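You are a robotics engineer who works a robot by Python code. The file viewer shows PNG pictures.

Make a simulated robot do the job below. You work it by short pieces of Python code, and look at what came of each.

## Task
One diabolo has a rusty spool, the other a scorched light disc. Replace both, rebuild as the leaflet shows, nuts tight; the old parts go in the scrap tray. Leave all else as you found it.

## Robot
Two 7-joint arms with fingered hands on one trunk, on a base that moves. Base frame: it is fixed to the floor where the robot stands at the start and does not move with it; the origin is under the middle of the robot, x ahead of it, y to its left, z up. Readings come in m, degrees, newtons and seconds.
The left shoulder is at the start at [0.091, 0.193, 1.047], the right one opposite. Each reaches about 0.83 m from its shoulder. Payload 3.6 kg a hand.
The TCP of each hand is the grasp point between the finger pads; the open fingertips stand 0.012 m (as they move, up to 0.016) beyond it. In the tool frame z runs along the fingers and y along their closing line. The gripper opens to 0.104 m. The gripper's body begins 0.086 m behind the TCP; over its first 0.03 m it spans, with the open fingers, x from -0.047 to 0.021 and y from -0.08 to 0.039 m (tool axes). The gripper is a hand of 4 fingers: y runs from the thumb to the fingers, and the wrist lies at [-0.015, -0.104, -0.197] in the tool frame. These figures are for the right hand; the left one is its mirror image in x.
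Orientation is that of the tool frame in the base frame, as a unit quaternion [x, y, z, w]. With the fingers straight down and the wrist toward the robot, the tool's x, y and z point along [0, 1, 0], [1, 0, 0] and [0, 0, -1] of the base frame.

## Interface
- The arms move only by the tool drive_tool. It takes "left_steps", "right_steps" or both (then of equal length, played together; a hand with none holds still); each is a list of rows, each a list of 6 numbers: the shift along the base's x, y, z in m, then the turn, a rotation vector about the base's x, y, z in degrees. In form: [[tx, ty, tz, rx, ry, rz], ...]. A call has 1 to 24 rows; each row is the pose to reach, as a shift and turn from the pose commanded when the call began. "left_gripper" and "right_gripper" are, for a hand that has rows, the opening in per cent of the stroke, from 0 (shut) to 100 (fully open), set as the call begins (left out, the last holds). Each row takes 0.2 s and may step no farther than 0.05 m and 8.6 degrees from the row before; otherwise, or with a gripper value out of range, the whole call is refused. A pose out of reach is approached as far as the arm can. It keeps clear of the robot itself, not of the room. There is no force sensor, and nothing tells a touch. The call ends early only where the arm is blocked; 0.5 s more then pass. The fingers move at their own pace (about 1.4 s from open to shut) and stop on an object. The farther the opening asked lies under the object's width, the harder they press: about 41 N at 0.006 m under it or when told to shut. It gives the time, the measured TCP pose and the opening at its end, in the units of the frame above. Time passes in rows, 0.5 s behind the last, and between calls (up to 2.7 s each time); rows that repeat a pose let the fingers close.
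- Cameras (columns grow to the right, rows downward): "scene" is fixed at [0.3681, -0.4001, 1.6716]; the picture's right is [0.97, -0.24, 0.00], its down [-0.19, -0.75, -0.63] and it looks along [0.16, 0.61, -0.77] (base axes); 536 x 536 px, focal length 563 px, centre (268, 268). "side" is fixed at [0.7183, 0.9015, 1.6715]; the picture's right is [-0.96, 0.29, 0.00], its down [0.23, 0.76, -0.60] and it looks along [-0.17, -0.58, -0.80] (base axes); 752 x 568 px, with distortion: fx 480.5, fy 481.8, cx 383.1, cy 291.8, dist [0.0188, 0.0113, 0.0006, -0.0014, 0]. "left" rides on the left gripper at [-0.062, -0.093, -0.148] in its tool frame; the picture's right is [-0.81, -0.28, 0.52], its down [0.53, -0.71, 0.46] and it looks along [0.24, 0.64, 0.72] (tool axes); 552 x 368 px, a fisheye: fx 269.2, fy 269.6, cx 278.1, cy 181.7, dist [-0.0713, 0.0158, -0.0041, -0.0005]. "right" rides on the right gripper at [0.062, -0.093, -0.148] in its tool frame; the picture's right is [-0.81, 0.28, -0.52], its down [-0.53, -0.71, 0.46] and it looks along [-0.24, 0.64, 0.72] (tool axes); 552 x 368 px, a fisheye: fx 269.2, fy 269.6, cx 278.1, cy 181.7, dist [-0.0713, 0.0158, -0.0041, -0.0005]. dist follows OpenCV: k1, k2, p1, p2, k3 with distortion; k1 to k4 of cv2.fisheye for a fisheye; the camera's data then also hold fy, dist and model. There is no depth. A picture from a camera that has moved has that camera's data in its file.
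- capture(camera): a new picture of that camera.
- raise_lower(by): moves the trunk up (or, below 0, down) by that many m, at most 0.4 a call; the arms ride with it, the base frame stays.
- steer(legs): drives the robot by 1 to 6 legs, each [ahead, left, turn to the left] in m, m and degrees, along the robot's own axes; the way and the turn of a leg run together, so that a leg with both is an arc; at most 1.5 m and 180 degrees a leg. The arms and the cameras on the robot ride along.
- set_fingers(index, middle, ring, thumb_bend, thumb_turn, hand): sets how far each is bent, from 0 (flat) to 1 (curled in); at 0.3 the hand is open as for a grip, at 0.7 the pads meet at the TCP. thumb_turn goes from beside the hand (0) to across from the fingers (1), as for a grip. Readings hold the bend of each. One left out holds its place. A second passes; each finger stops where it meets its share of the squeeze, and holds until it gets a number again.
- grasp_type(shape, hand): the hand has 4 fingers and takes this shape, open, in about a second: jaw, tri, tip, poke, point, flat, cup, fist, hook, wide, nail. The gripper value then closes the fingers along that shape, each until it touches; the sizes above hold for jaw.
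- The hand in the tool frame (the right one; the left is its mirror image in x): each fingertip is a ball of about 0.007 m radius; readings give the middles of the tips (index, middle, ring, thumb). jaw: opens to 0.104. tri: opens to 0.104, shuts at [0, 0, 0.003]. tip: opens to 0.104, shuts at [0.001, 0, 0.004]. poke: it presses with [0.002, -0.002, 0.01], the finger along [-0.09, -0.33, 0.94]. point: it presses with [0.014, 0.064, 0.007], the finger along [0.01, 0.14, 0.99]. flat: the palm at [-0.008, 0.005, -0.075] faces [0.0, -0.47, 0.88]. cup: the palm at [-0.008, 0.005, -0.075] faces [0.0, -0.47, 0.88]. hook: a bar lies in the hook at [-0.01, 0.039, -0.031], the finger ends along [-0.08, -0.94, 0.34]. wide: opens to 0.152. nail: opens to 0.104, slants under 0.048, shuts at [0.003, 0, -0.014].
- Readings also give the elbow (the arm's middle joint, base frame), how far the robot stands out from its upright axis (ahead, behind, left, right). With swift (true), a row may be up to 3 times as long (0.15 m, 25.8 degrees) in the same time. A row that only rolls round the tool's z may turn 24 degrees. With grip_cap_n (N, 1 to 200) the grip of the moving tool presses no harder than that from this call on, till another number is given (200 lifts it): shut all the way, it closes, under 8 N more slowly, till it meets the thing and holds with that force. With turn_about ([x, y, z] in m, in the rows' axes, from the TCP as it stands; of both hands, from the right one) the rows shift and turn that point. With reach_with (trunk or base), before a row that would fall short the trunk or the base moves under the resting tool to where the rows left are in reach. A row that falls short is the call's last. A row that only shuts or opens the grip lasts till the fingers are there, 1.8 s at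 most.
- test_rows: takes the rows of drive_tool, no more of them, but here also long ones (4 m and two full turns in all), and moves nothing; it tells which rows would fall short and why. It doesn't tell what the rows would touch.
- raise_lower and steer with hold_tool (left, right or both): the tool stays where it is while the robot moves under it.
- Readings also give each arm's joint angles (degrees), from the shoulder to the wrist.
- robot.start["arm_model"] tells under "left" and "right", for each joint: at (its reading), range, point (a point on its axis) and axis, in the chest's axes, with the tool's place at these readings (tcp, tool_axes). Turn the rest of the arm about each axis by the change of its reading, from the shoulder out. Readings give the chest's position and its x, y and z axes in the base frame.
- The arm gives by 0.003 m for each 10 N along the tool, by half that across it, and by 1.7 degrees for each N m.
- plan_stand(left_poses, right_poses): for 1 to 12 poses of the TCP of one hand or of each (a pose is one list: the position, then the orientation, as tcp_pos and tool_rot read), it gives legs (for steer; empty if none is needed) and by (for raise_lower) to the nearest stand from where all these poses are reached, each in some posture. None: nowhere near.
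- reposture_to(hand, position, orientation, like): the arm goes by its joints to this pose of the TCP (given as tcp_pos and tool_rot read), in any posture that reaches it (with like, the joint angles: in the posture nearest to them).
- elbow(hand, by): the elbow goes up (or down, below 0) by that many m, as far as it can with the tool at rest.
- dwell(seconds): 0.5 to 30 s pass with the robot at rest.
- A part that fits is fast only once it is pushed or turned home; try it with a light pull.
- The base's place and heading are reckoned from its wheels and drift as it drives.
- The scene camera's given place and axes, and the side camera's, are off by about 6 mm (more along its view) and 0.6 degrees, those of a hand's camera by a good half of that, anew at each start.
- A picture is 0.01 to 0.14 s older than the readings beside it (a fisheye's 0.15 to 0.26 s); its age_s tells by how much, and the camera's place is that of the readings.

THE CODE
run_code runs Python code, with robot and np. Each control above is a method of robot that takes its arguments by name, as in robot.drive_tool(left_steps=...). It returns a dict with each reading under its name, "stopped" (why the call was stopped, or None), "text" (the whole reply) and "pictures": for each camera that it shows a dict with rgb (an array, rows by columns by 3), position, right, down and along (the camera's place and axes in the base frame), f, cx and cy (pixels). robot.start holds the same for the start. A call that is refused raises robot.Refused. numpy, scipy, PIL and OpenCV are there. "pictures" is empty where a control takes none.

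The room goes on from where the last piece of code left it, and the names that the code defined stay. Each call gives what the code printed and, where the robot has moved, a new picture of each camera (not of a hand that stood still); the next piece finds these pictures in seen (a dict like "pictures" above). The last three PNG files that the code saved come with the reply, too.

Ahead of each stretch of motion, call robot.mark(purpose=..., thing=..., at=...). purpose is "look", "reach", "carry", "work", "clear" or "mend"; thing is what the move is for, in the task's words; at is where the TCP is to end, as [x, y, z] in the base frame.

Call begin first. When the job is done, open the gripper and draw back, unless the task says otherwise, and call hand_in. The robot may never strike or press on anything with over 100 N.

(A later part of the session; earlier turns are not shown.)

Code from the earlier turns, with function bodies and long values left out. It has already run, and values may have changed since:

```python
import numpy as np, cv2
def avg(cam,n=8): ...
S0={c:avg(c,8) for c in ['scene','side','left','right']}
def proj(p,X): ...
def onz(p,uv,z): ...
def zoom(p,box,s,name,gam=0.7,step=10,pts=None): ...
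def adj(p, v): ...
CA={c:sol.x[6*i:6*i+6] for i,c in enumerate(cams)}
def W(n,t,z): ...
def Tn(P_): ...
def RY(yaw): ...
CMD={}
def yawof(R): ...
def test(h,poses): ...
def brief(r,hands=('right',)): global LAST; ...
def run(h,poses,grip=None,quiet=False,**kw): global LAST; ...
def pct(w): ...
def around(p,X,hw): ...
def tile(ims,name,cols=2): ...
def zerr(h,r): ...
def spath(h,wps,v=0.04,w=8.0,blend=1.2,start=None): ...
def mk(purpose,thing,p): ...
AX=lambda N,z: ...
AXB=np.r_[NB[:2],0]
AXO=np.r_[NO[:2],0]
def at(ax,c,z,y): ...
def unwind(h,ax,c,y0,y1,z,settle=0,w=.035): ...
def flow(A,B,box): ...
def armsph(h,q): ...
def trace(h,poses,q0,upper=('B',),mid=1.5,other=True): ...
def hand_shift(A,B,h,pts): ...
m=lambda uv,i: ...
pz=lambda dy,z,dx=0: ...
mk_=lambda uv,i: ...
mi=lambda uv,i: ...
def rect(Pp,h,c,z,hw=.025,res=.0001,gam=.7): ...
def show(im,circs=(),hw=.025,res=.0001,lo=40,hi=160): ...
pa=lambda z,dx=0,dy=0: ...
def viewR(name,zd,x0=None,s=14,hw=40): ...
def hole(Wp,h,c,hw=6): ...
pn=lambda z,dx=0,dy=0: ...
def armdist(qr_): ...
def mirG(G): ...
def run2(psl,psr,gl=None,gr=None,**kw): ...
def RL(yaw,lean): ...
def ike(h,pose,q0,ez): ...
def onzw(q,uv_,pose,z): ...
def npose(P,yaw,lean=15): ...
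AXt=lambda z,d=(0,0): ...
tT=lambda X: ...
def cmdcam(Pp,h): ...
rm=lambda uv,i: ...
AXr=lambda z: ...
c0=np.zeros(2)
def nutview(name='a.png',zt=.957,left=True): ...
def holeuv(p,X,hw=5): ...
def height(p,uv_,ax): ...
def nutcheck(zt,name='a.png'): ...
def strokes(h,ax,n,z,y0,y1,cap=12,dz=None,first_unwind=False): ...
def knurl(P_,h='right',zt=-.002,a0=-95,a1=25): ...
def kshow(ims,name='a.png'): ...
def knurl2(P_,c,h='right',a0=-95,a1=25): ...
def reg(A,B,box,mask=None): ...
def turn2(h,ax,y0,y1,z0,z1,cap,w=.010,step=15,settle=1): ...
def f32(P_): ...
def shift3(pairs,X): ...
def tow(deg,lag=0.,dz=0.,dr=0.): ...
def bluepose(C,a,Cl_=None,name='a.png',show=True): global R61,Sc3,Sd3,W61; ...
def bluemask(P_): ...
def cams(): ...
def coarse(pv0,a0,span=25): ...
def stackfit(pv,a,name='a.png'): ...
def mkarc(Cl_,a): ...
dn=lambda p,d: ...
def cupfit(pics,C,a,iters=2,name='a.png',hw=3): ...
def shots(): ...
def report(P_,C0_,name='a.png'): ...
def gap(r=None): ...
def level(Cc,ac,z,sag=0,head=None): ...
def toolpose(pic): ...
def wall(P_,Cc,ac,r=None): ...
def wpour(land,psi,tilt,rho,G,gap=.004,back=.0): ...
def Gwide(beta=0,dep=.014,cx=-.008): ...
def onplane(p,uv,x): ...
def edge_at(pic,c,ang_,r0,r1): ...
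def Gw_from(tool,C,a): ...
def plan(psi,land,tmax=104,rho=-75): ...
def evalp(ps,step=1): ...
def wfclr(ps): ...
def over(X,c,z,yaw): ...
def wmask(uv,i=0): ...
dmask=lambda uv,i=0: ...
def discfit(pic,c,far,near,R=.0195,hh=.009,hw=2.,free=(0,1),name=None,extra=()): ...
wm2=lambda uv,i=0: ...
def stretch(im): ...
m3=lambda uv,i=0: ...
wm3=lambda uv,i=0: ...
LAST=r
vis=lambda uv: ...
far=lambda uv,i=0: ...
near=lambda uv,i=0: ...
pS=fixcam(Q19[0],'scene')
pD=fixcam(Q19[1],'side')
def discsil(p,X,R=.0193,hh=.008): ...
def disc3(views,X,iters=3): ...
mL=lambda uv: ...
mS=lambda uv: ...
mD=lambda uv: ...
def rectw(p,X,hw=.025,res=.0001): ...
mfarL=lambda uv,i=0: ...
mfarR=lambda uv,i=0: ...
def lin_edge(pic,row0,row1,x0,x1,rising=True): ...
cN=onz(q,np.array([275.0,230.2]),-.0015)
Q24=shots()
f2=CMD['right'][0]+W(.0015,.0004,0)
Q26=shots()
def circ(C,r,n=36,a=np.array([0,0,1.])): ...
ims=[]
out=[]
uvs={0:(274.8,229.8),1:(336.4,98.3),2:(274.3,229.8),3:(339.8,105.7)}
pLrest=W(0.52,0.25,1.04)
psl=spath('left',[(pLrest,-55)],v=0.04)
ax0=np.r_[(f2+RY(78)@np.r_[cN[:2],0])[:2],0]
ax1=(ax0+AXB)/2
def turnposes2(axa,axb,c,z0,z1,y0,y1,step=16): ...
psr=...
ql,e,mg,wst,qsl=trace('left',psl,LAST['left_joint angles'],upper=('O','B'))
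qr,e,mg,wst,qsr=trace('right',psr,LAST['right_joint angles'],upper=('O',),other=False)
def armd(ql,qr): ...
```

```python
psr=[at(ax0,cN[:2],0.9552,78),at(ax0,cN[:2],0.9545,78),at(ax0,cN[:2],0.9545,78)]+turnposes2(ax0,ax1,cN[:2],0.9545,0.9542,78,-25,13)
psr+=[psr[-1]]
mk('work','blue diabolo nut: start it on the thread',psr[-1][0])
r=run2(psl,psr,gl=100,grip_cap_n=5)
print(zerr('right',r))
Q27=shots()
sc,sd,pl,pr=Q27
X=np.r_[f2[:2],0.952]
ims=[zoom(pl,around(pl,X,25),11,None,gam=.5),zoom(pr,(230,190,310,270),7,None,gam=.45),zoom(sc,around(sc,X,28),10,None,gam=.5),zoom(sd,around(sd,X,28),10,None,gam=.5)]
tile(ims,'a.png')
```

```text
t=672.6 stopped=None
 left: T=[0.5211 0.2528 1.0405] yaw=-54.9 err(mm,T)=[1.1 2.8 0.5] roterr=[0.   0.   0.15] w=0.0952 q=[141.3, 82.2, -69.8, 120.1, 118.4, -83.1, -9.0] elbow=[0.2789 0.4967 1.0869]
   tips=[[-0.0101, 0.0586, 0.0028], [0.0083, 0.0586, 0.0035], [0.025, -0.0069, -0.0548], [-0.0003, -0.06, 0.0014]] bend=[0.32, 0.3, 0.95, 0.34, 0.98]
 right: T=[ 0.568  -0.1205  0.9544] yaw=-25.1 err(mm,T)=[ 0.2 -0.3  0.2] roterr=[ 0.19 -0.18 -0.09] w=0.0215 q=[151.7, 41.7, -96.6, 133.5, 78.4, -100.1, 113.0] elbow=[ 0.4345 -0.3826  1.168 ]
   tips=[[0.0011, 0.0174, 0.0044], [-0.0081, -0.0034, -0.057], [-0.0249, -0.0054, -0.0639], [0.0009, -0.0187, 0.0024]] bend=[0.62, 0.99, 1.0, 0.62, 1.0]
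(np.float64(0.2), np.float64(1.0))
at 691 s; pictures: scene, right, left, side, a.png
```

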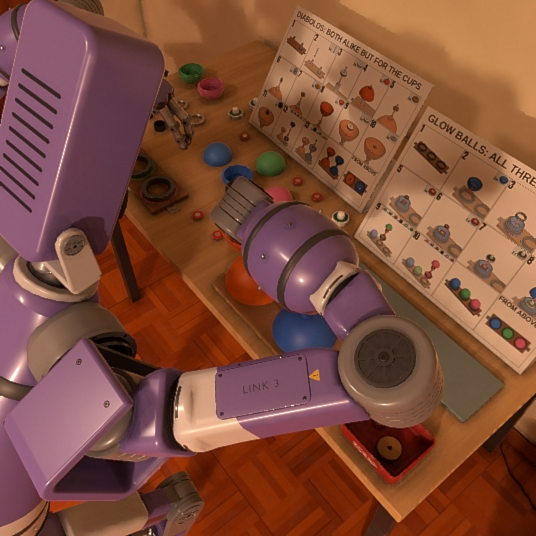

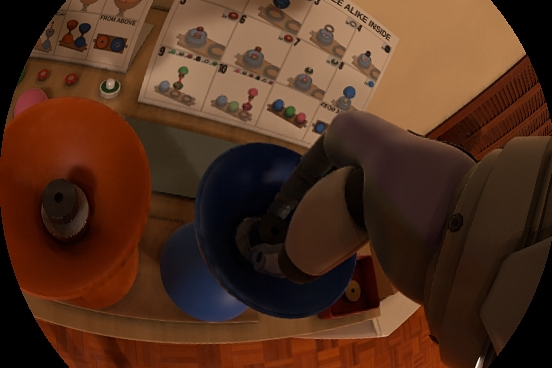

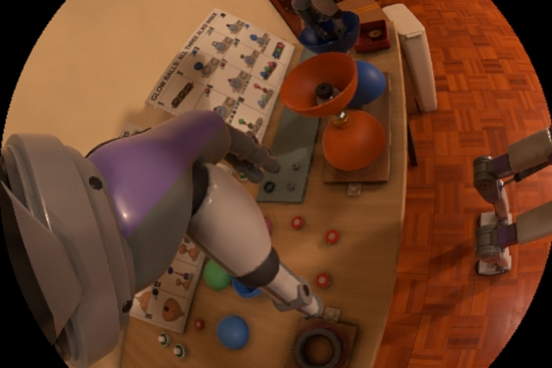

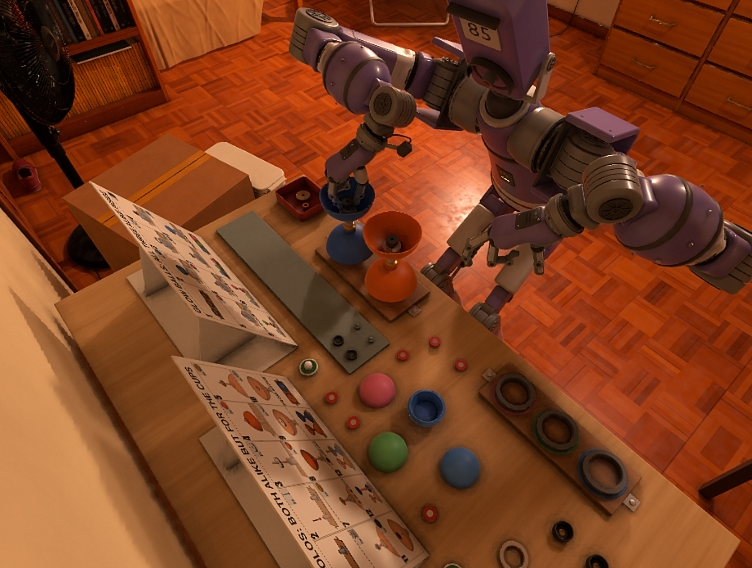

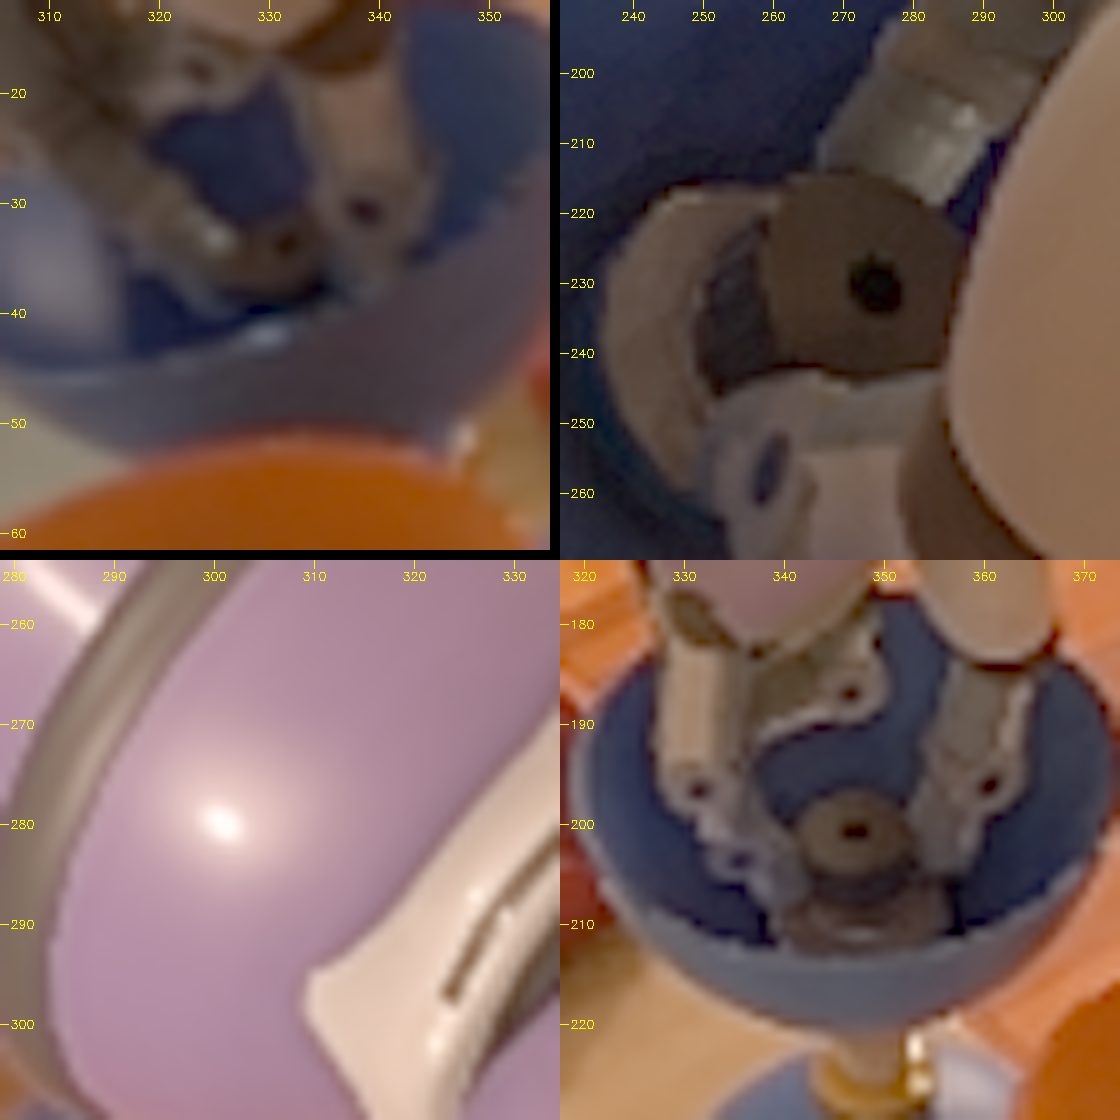

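```python
def sidehole(p,uv0,hw=3):
    g=p['f32'].mean(2); u,v=uv0
    for it in range(4):
        u0,v0=int(round(u)),int(round(v)); pt=g[v0-hw:v0+hw+1,u0-hw:u0+hw+1]; th=pt.min()+.7*(np.median(pt)-pt.min())
        w_=np.clip(th-pt,0,None); yy,xx=np.mgrid[-hw:hw+1,-hw:hw+1]; u=u0+(w_*xx).sum()/w_.sum(); v=v0+(w_*yy).sum()/w_.sum()
    return np.array([u,v])
uv=sidehole(sd,(347,200.7),2); print(uv,height(pD,uv,AXB))
s0=S0['side']; print('f32' in s0)
if 'f32' not in s0: s0=dict(s0,f32=s0['rgb'].astype(np.float32))
tile([zoom(s0,(325,178,370,223),12,None,gam=.5),zoom(sd,(325,178,370,223),12,None,gam=.5)],'a.png')
for z in (0.9535,0.9555,0.9575,0.9595): print(z,proj(pD,np.r_[AXB[:2],z]))
```

```text
[347.1468 200.6538] (np.float64(0.9557), 0.1)
True
0.9535 [[347.254  201.4083]]
0.9555 [[347.1991 200.7114]]
0.9575 [[347.1439 200.0122]]
0.9595 [[347.0886 199.311 ]]
at 691 s; pictures: a.png
```

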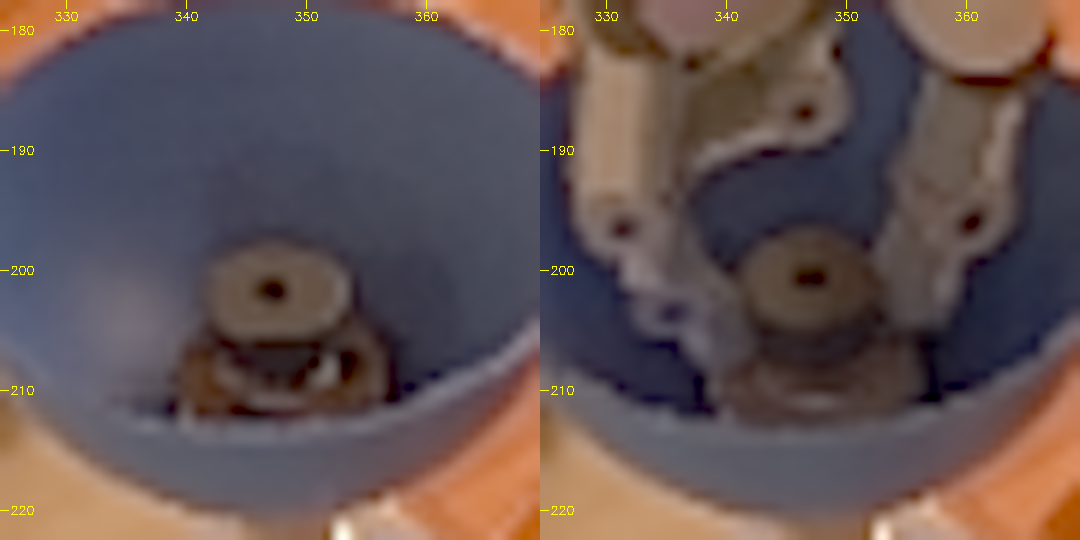

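```python
h='right'
p0=CMD[h][0].copy()
ps=[(p0,RY(-25))]+spath(h,[(AX(AXB,0.972),-20,0.018),(AX(AXB,1.0),20,0.02)],w=8.0)
print(len(ps),test(h,ps)[:80])
ps2=spath(h,[(AX(AXB,1.0),60),(AX(AXB,0.975),110,0.02),(AX(AXB,0.9545),132,0.012)],w=8.3,start=ps[-1])
print(len(ps2))
mk('reach','blue diabolo nut: regrip with three fingers',AX(AXB,0.9545))
r=run(h,ps,grip=pct(.036),grip_cap_n=12)
r=robot.grasp_type(shape='tri',hand='right'); LAST=r; print(r['right_fingertips'],r['right_tcp_pos'])
```

```text
9 every row is in reach
right fingertips at the last pose, as now bent (base frame
15
t=696.9 stopped=None
 right: T=[ 0.5646 -0.1217  1.    ] yaw=20.0 err(mm,T)=[-2.3 -0.8  0. ] roterr=[ 0.08 -0.08  0.01] w=0.0356 q=[147.9, 58.0, -84.0, 132.2, 85.5, -79.2, 57.1] elbow=[ 0.3824 -0.4413  1.1351]
   tips=[[0.001, 0.0247, 0.0032], [-0.0093, -0.0038, -0.0471], [-0.0258, -0.0065, -0.0556], [0.0, -0.0257, 0.0028]] bend=[0.56, 0.93, 0.95, 0.57, 1.0]
[[0.0089, 0.0575, 0.003], [-0.0093, 0.0523, 0.0038], [-0.0258, -0.0065, -0.0556], [0.0, -0.0589, 0.002]] [0.5641, 0.1244, 1.0]
at 699 s; pictures: scene, right, side
```

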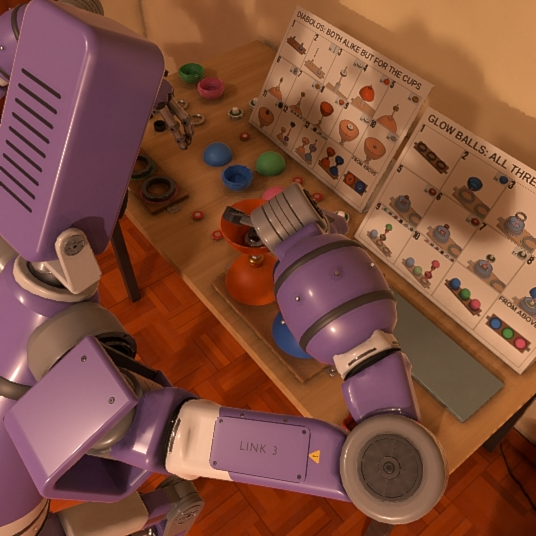

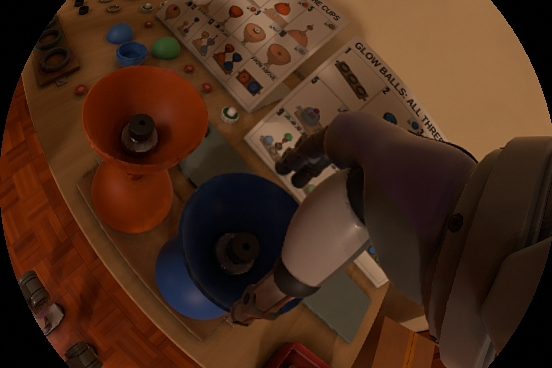

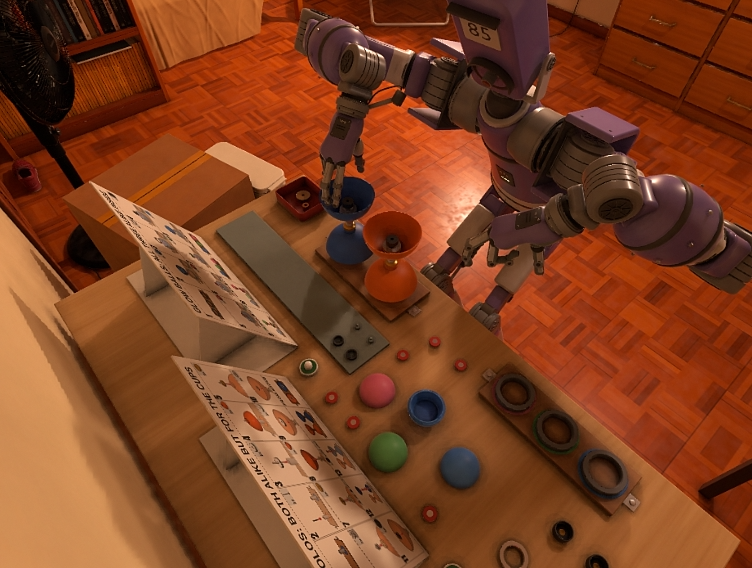

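```python
sd=avg('side'); pr=avg('right'); Q28=(None,sd,None,pr)
uv=sidehole(sd,(347,200.7),2); print(uv,height(pD,uv,AXB), sidehole(s0,(347,201.7),2),height(pD,sidehole(s0,(347,201.7),2),AXB))
pc=adj(pr,CA['right'])
uvr=sidehole(pr,(244,246),4); print(uvr,height(pc,uvr,AXB))
uvo=sidehole(pr,(143,123),3); print(uvo,height(pc,uvo,AXO))
C=np.array(onz(pc,uvr,0.957)).reshape(-1)[:3]
pts=np.vstack([proj(pc,circ(C,.0128)),proj(pc,circ(C-[0,0,.011],.0128))])
tile([zoom(sd,(325,178,370,223),12,None,gam=.5),zoom(pr,(205,220,275,290),8,None,gam=.4,pts=pts),zoom(pr,(110,100,180,170),8,None,gam=.4)],'a.png')
```

```text
[347.174 200.503] (np.float64(0.9561), 0.0) [347.1992 201.6396] (np.float64(0.9528), 0.2)
[245.6666 246.0378] (np.float64(0.9541), -0.4)
[141.5783 122.8471] (np.float64(0.9529), 1.6)
at 709 s; pictures: a.png
```

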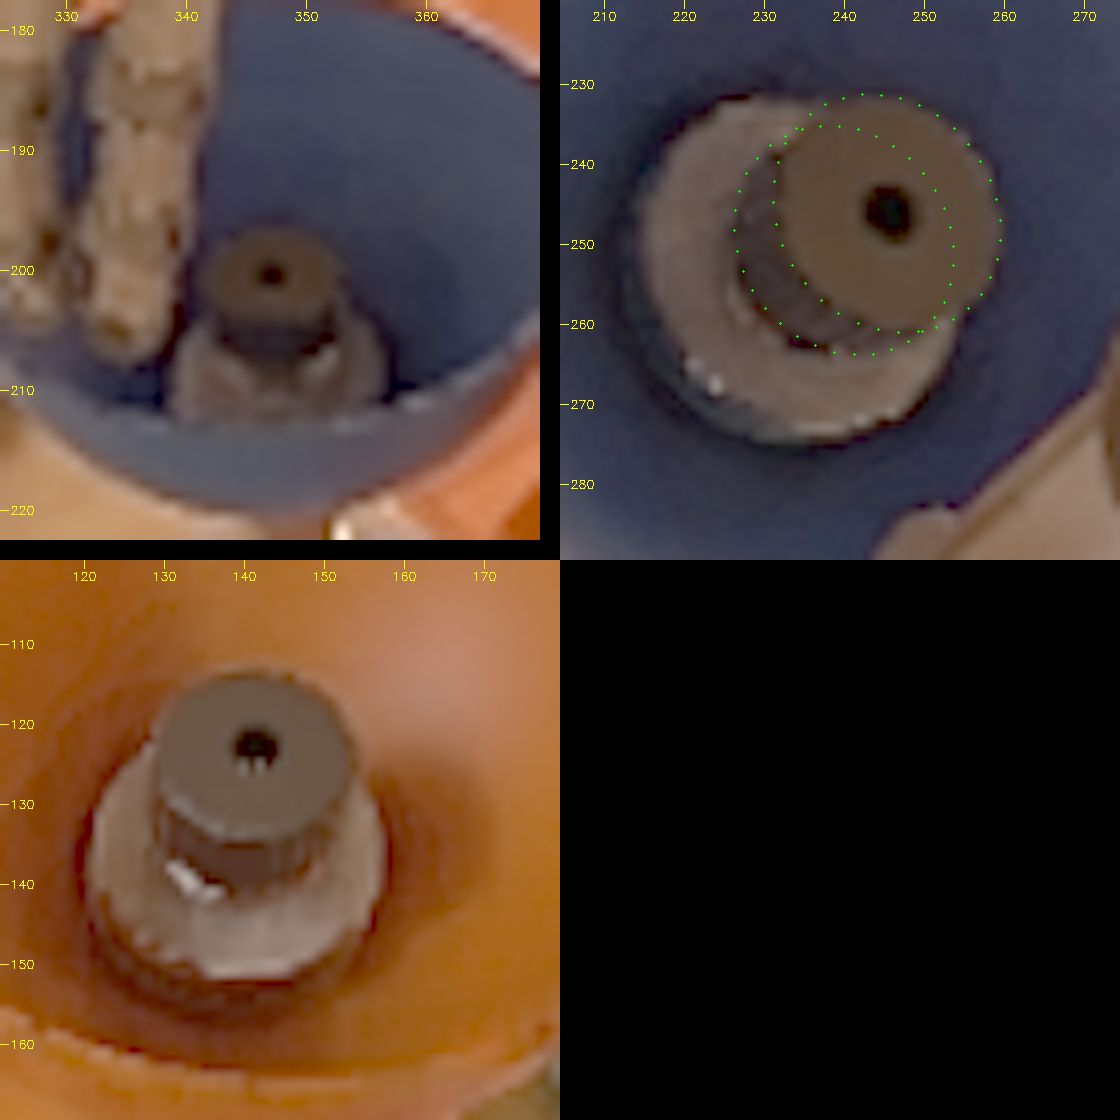

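```python
ps2=spath(h,[(AX(AXB,1.0),58),(AX(AXB,0.976),105,0.02),(AX(AXB,0.9545),132,0.012)],w=8.3)
ps2+=[ps2[-1]]
r=run(h,ps2,grip=pct(.036),grip_cap_n=12); print(zerr(h,r))
mk('work','blue diabolo nut: screw it down',AX(AXB,0.9532))
zc=strokes(h,AXB,3,0.9545,132,-25)
sd=avg('side'); pr=avg('right')
uv=sidehole(sd,(347,200.9),2); print(uv,height(pD,uv,AXB),zc)
tile([zoom(sd,(320,178,375,233),10,None,gam=.5),zoom(pr,(230,190,310,270),7,None,gam=.45)],'a.png')
```

```text
t=714.4 stopped=None
 right: T=[ 0.5671 -0.1223  0.9531] yaw=132.0 err(mm,T)=[ 0.2 -1.3 -1.4] roterr=[ 0.34  0.05 -0.01] w=0.0346 q=[124.7, 44.0, -73.6, 95.5, 128.6, -97.3, -72.8] elbow=[ 0.4515 -0.3877  1.0711]
   tips=[[0.0088, 0.0245, 0.0038], [-0.0095, 0.0254, 0.0038], [-0.025, -0.0073, -0.0552], [-0.0007, -0.0258, 0.0026]] bend=[0.56, 0.56, 0.95, 0.57, 1.0]
(np.float64(-1.4), np.float64(-1.4))
turn 132 -25 [-0.0003  0.0006] 0.0168 0.0157 [144.5, 42.1, -90.7, 133.9, 75.2, -104.6, 111.9] (np.float64(-0.5), np.float64(0.4))
    [[0.0087, 0.0148, 0.0038], [-0.0084, 0.0153, 0.004], [-0.0255, -0.0052, -0.0651], [-0.0008, -0.0162, 0.0034]] -24.9
turn 132 -25 [-0.0003  0.0004] 0.0178 0.0171 [146.0, 42.2, -92.3, 134.1, 75.7, -103.3, 112.5] (np.float64(-0.1), np.float64(1.8))
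    [[0.0094, 0.0153, 0.0036], [-0.0092, 0.0158, 0.0048], [-0.0253, -0.0034, -0.0664], [0.0002, -0.0174, 0.0031]] -24.9
turn 132 -25 [-0.0011  0.0018] 0.0177 0.0177 [146.8, 42.1, -92.6, 134.2, 76.1, -103.2, 112.7] (np.float64(0.4), np.float64(-0.1))
    [[0.0093, 0.0161, 0.0034], [-0.0089, 0.0177, 0.0038], [-0.0251, -0.0052, -0.0655], [0.0, -0.0158, 0.0033]] -25.0
[347.0778 200.7904] (np.float64(0.9553), 0.3) 0.9531916666666668
at 742 s; pictures: scene, right, side, a.png
```

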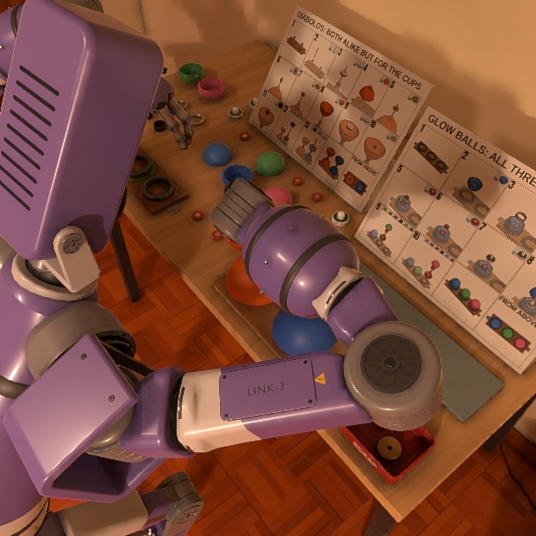

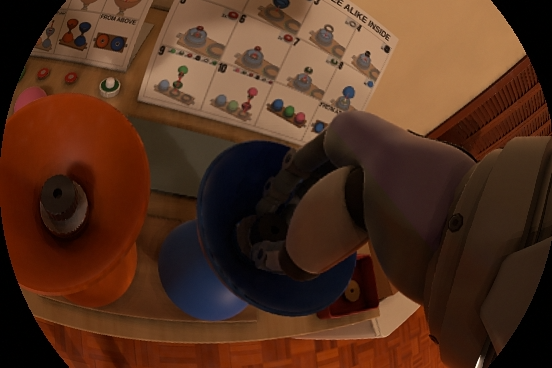

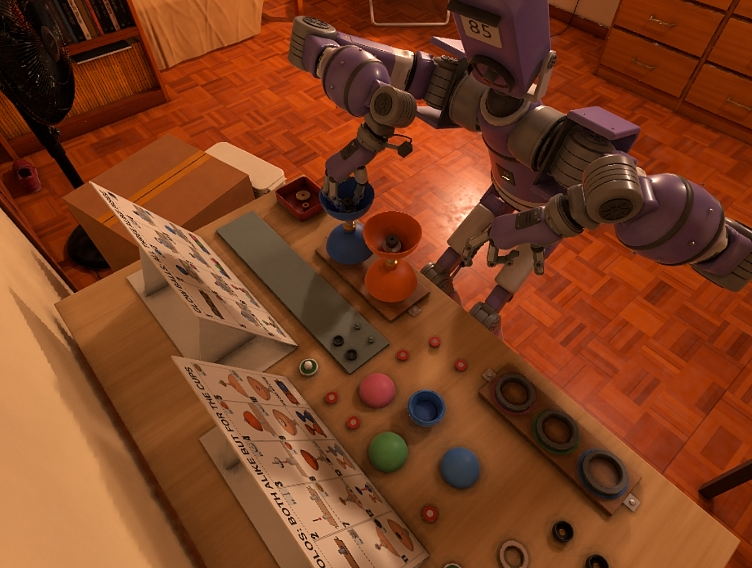

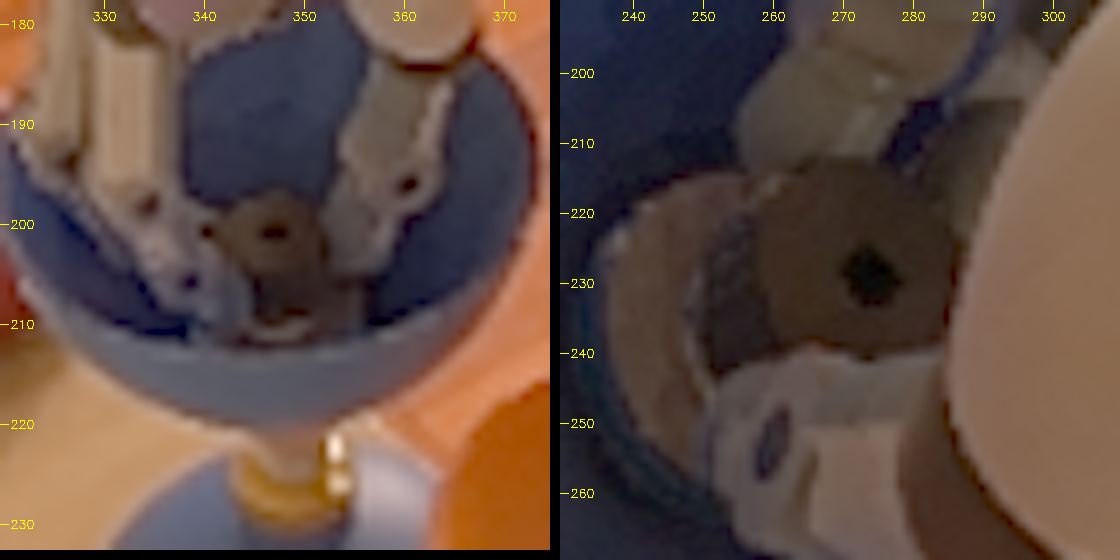

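```python
mk('work','blue diabolo nut: screw it down',AX(AXB,0.952))
zc=strokes(h,AXB,3,0.9533,132,-25,first_unwind=True)
sd=avg('side'); pr=avg('right')
uv=sidehole(sd,(347,201.2),2); print(uv,height(pD,uv,AXB),zc)
tile([zoom(sd,(320,178,375,233),10,None,gam=.5),zoom(pr,(230,190,310,270),7,None,gam=.45)],'a.png')
```

```text
turn 132 -25 [-0.0012  0.0007] 0.0176 0.0173 [148.1, 42.0, -94.7, 133.9, 76.4, -101.6, 113.1] (np.float64(2.0), np.float64(1.7))
    [[0.0083, 0.0155, 0.0034], [-0.0092, 0.0164, 0.0038], [-0.0238, -0.005, -0.0657], [-0.0001, -0.0169, 0.0025]] -25.2
turn 132 -25 [ 0.0005 -0.0002] 0.018 0.0188 [149.9, 41.8, -96.3, 134.1, 76.8, -100.5, 113.2] (np.float64(1.4), np.float64(0.8))
    [[0.0094, 0.0154, 0.0033], [-0.0089, 0.0151, 0.0041], [-0.0247, -0.0052, -0.0651], [0.0, -0.0182, 0.0019]] -24.9
turn 132 -25 [ 0.     -0.0006] 0.0176 0.0174 [150.7, 41.9, -96.9, 134.2, 77.4, -99.9, 113.7] (np.float64(1.1), np.float64(2.0))
    [[0.0097, 0.0142, 0.0042], [-0.0083, 0.015, 0.0037], [-0.0253, -0.0038, -0.0669], [-0.0004, -0.0182, 0.0027]] -25.1
[348.1258 200.9546] (np.float64(0.9546), -2.0) 0.9519916666666668
at 774 s; pictures: scene, side, a.png
```

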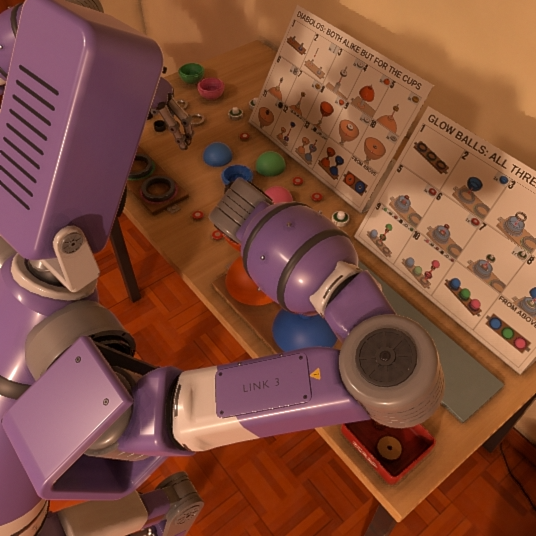

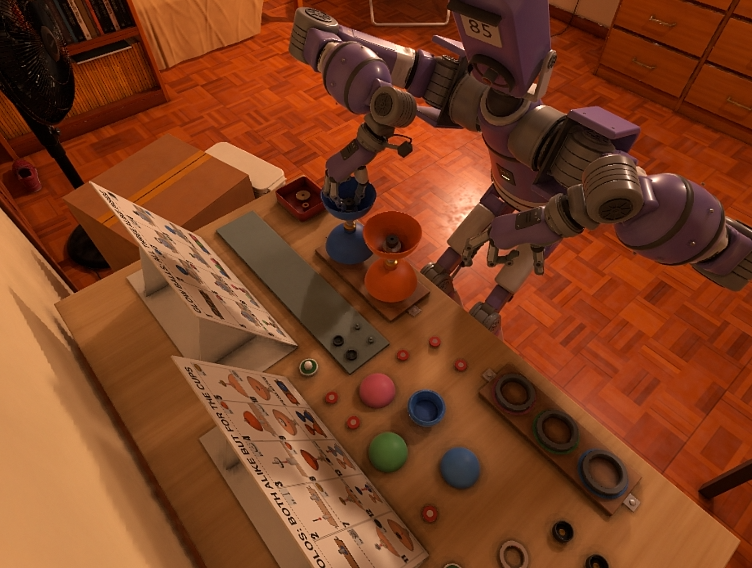

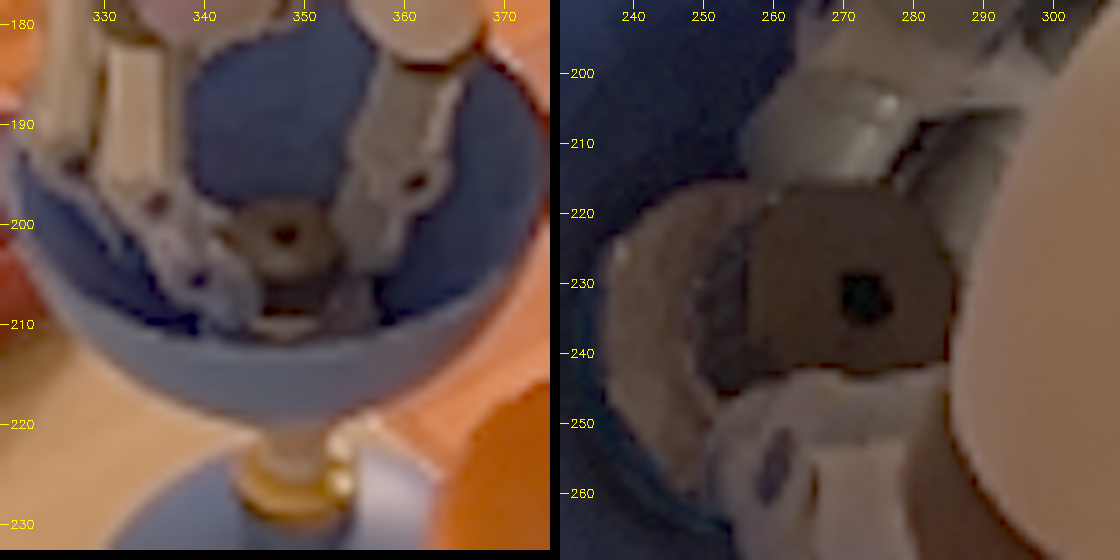

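```python
r=unwind(h,AXB,c0,-25,132,0.9522,settle=1,w=.036); brief(r,(h,))
Q29=shots(); sc,sd,pl,pr=Q29
X=np.r_[AXB[:2],0.952]
tile([zoom(sd,(315,170,380,270),6,None,gam=.5),zoom(s0,(315,170,380,270),6,None,gam=.5),zoom(pr,(225,185,310,270),7,None,gam=.45),zoom(sc,around(sc,X,30),10,None,gam=.5)],'a.png')
```

```text
t=779.5 stopped=None
 right: T=[ 0.5664 -0.1209  0.9528] yaw=132.1 err(mm,T)=[-0.6 -0.   0.6] roterr=[-0.11 -0.02  0.14] w=0.0367 q=[132.8, 44.8, -84.4, 95.7, 133.1, -92.9, -76.4] elbow=[ 0.4477 -0.3911  1.093 ]
   tips=[[0.0096, 0.0252, 0.0046], [-0.0082, 0.0245, 0.004], [-0.0257, -0.0072, -0.0557], [0.0005, -0.0253, 0.0031]] bend=[0.56, 0.56, 0.95, 0.56, 1.0]
at 798 s; pictures: scene, right, side, a.png
```

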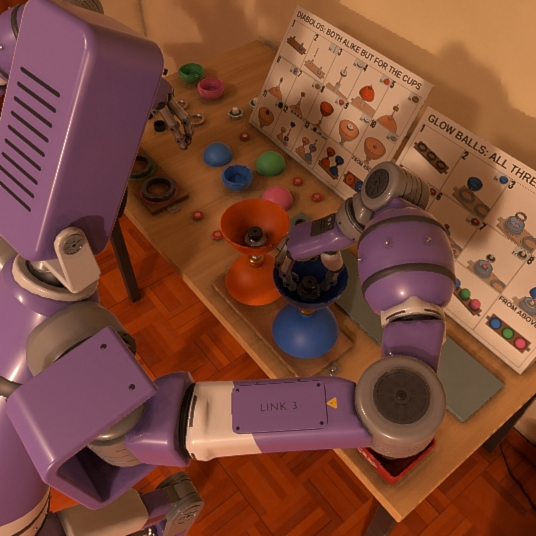

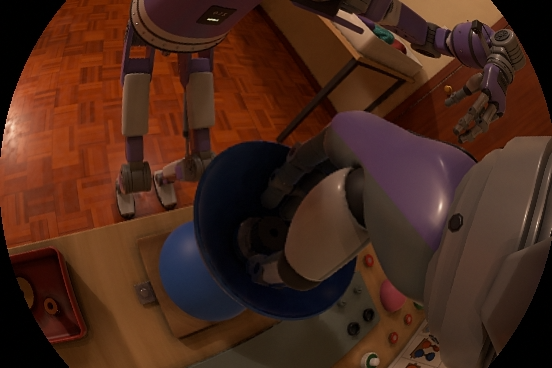

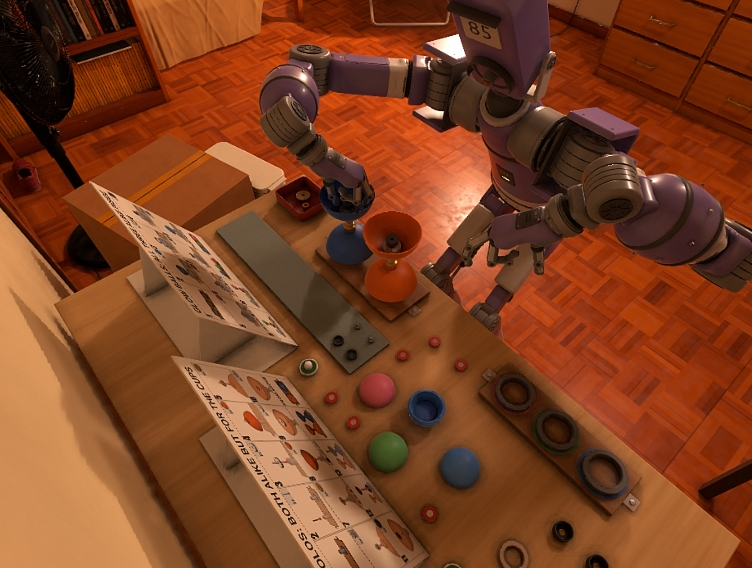

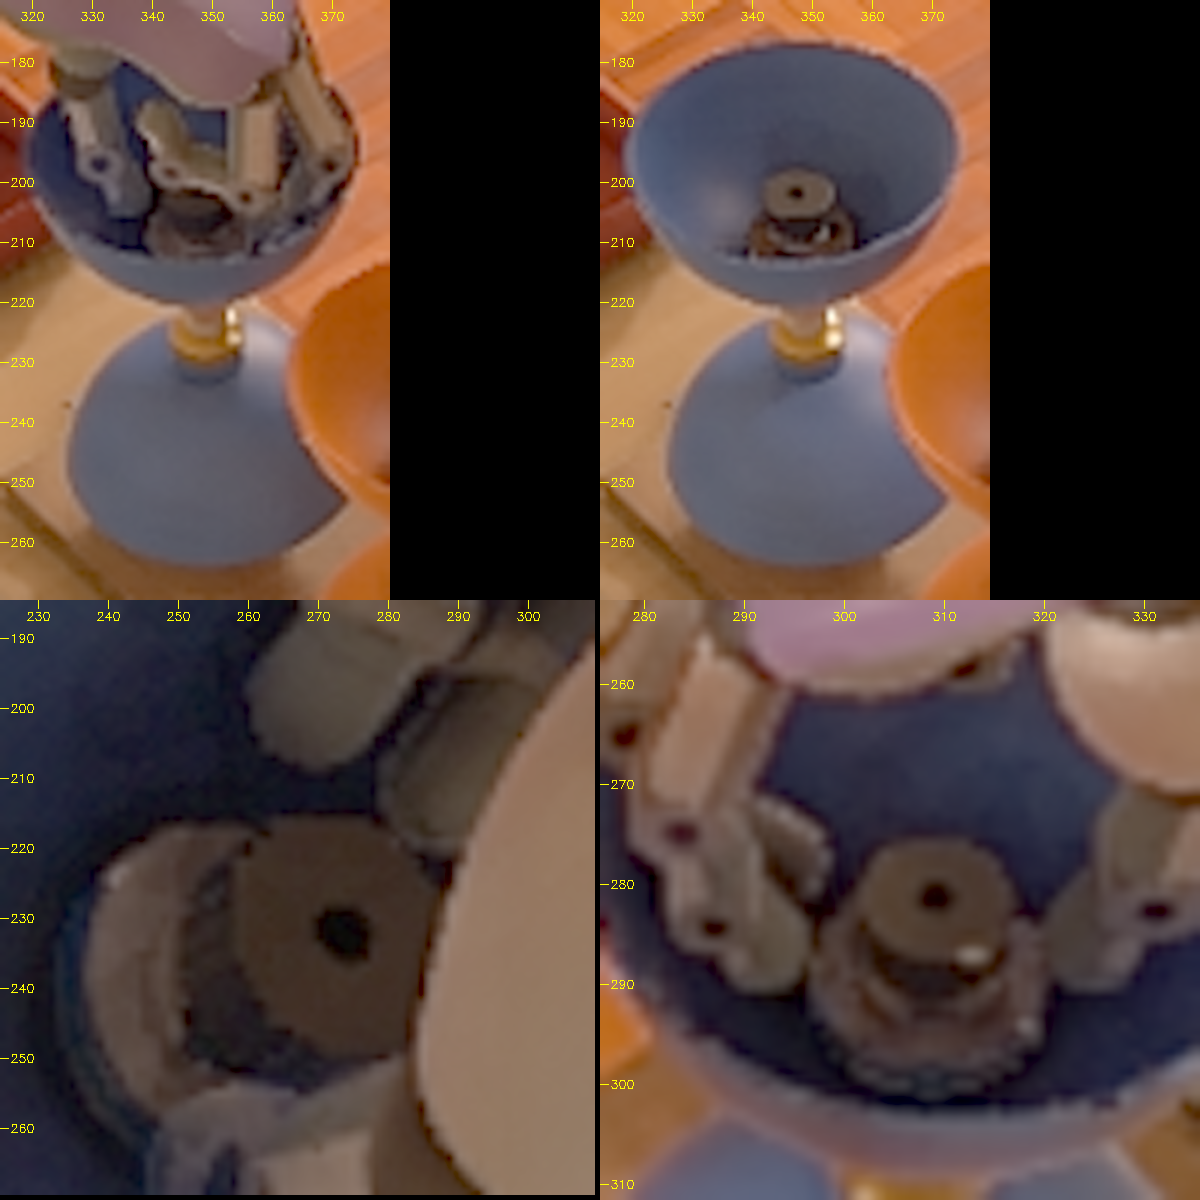

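```python
c0s=S0['scene']
if 'f32' not in c0s: c0s=dict(c0s,f32=c0s['rgb'].astype(np.float32))
a=sidehole(sc,(309,281.3),3); b=sidehole(c0s,(309,282),3)
print(a,height(pS,a,AXB),b,height(pS,b,AXB))
print('lower cup scene',flow(c0s,sc,(275,335,335,362)),'spool',flow(c0s,sc,(298,309,316,322)))
print('side lower',flow(s0,sd,(322,250,362,268)),'spool',flow(s0,sd,(341,222,357,234)),'rim',flow(s0,sd,(335,213,360,222)))
tile([zoom(sc,(270,250,350,330),7,None,gam=.5),zoom(c0s,(270,250,350,330),7,None,gam=.5)],'a.png')
```

```text
[309.1601 281.1904] (np.float64(0.9554), 0.0) [309.0735 281.606 ] (np.float64(0.9543), 0.1)
lower cup scene [0.11 0.07] spool [ 0.24 -0.01]
side lower [0.1  0.09] spool [0.29 0.11] rim [ 0.02 -0.14]
at 798 s; pictures: a.png
```

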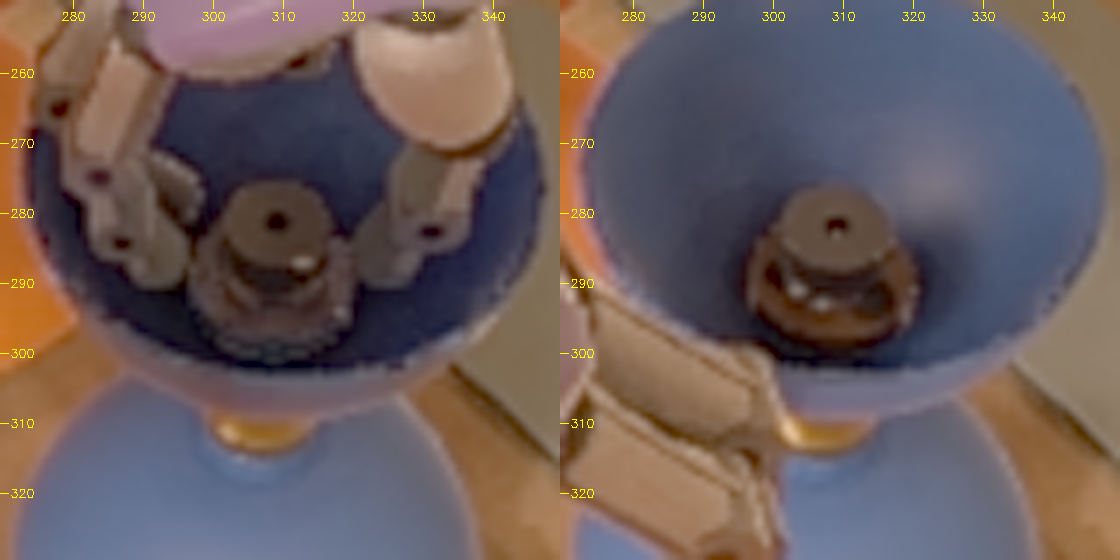

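```python
mk('work','blue diabolo nut: screw it down',AX(AXB,0.9515))
zc=strokes(h,AXB,2,0.9522,132,-25)
pr1=avg('right')
r=unwind(h,AXB,c0,-25,132,0.9515,settle=1,w=.036); brief(r,(h,))
sc=avg('scene'); pr=avg('right'); Q30=(sc,None,None,pr)
a=sidehole(sc,(309,281.5),3); print(a,height(pS,a,AXB), flow(c0s,sc,(301,273,318,286)), flow(Q29[0],sc,(301,273,318,286)), flow(c0s,Q29[0],(301,273,318,286)))
print('lower cup scene',flow(c0s,sc,(275,335,335,362)),'spool',flow(c0s,sc,(298,309,316,322)))
tile([zoom(sc,(270,250,350,330),7,None,gam=.5),zoom(c0s,(270,250,350,330),7,None,gam=.5),zoom(pr1,(225,190,305,270),7,None,gam=.45),zoom(pr,(225,190,305,270),7,None,gam=.45)],'a.png')
```

```text
turn 132 -25 [-0.0012 -0.0007] 0.0177 0.0185 [151.9, 41.5, -98.5, 134.1, 77.5, -98.9, 113.9] (np.float64(-0.3), np.float64(0.3))
    [[0.0083, 0.0143, 0.0038], [-0.0094, 0.0151, 0.0033], [-0.0255, -0.0042, -0.0654], [0.0006, -0.0183, 0.0027]] -25.1
turn 132 -25 [-0.0017 -0.0003] 0.0181 0.0197 [148.9, 41.9, -96.3, 134.1, 76.2, -100.4, 113.5] (np.float64(1.0), np.float64(1.4))
    [[0.0082, 0.0148, 0.0039], [-0.0091, 0.0162, 0.0029], [-0.0265, -0.0056, -0.0653], [-0.0005, -0.0183, 0.0019]] -25.1
t=817.9 stopped=None
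 right: T=[ 0.5675 -0.1214  0.9528] yaw=132.0 err(mm,T)=[ 0.5 -0.5  1.3] roterr=[ 0.44  0.18 -0.01] w=0.0369 q=[131.1, 44.8, -82.4, 95.3, 132.6, -93.6, -76.0] elbow=[ 0.4505 -0.3892  1.0889]
   tips=[[0.0076, 0.025, 0.0039], [-0.0086, 0.0245, 0.0047], [-0.0248, -0.0067, -0.0553], [-0.0003, -0.0257, 0.0029]] bend=[0.56, 0.56, 0.95, 0.55, 1.0]
[309.2713 281.7149] (np.float64(0.9541), -0.2) [ 7.74 -4.4 ] [0.1  0.09] [-0.35  0.98]
lower cup scene [0.1  0.07] spool [ 0.19 -0.03]
at 827 s; pictures: scene, side, a.png
```

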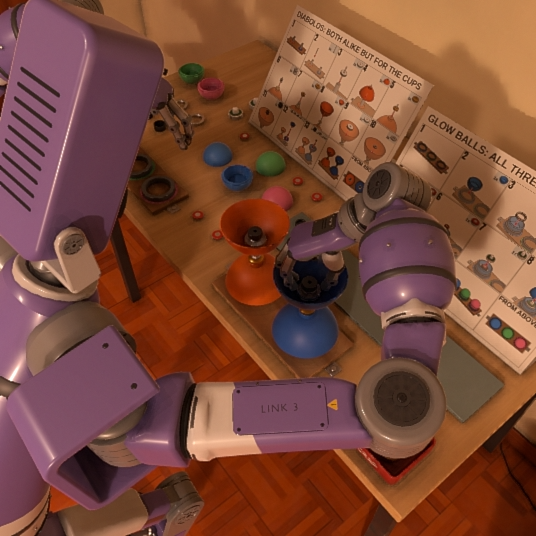

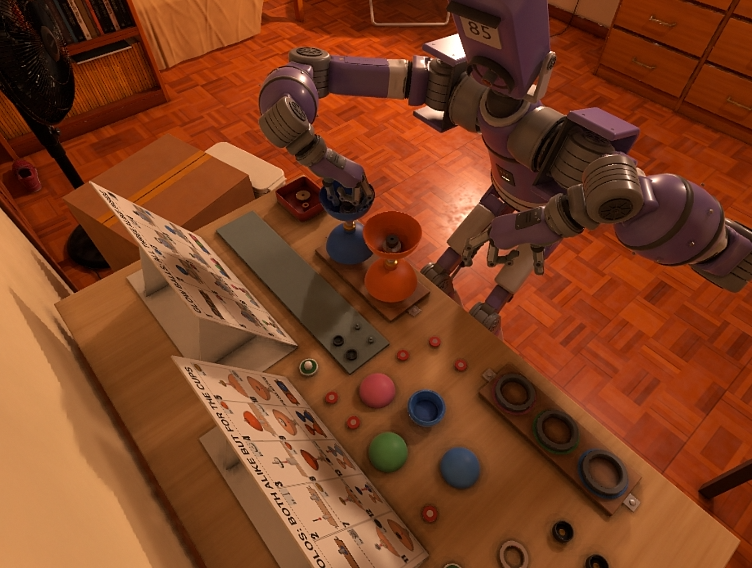

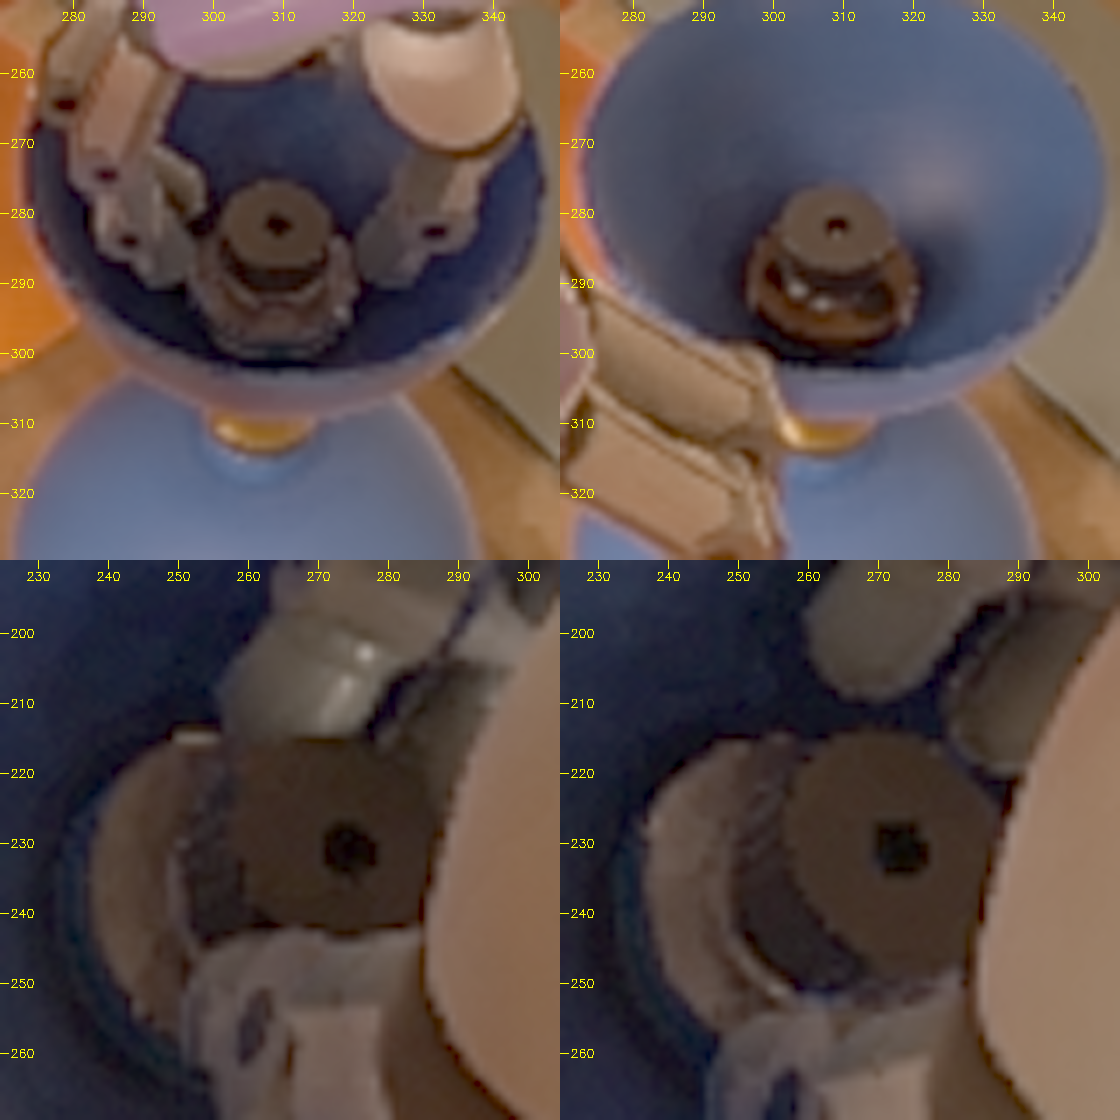

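```python
mk('work','blue diabolo nut: tighten',AX(AXB,0.9513))
r=turn2(h,AXB,132,72,0.9515,0.9514,20); brief(r,(h,))
pr1=avg('right'); sc=avg('scene')
tile([zoom(sc,(270,250,350,330),7,None,gam=.5),zoom(pr1,(225,190,305,270),7,None,gam=.45)],'a.png')
print('lower cup scene',flow(c0s,sc,(275,335,335,362)),'spool',flow(c0s,sc,(298,309,316,322)))
```

```text
grip [[0.0088, 0.0154, 0.0042], [-0.0102, 0.0144, 0.0027], [-0.0247, -0.0069, -0.0611], [-0.001, -0.0168, 0.0036]] 0.0171
  end  [[0.01, 0.014, 0.0039], [-0.0102, 0.0144, 0.0027], [-0.027, -0.0038, -0.066], [-0.0004, -0.0179, 0.003]] 0.0164 [0.64, 0.64, 1.0, 0.62, 1.0] 71.82
t=831.7 stopped=None
 right: T=[ 0.5665 -0.1212  0.9514] yaw=71.8 err(mm,T)=[-0.5 -0.3  0. ] roterr=[ 0.26  0.02 -0.18] w=0.0164 q=[138.5, 62.0, -89.3, 119.8, 111.5, -61.9, -15.1] elbow=[ 0.3749 -0.4501  1.1041]
   tips=[[0.01, 0.014, 0.0039], [-0.0102, 0.0144, 0.0027], [-0.027, -0.0038, -0.066], [-0.0004, -0.0179, 0.003]] bend=[0.64, 0.64, 1.0, 0.62, 1.0]
lower cup scene [0.1  0.07] spool [ 0.15 -0.24]
at 841 s; pictures: scene, right, side, a.png
```

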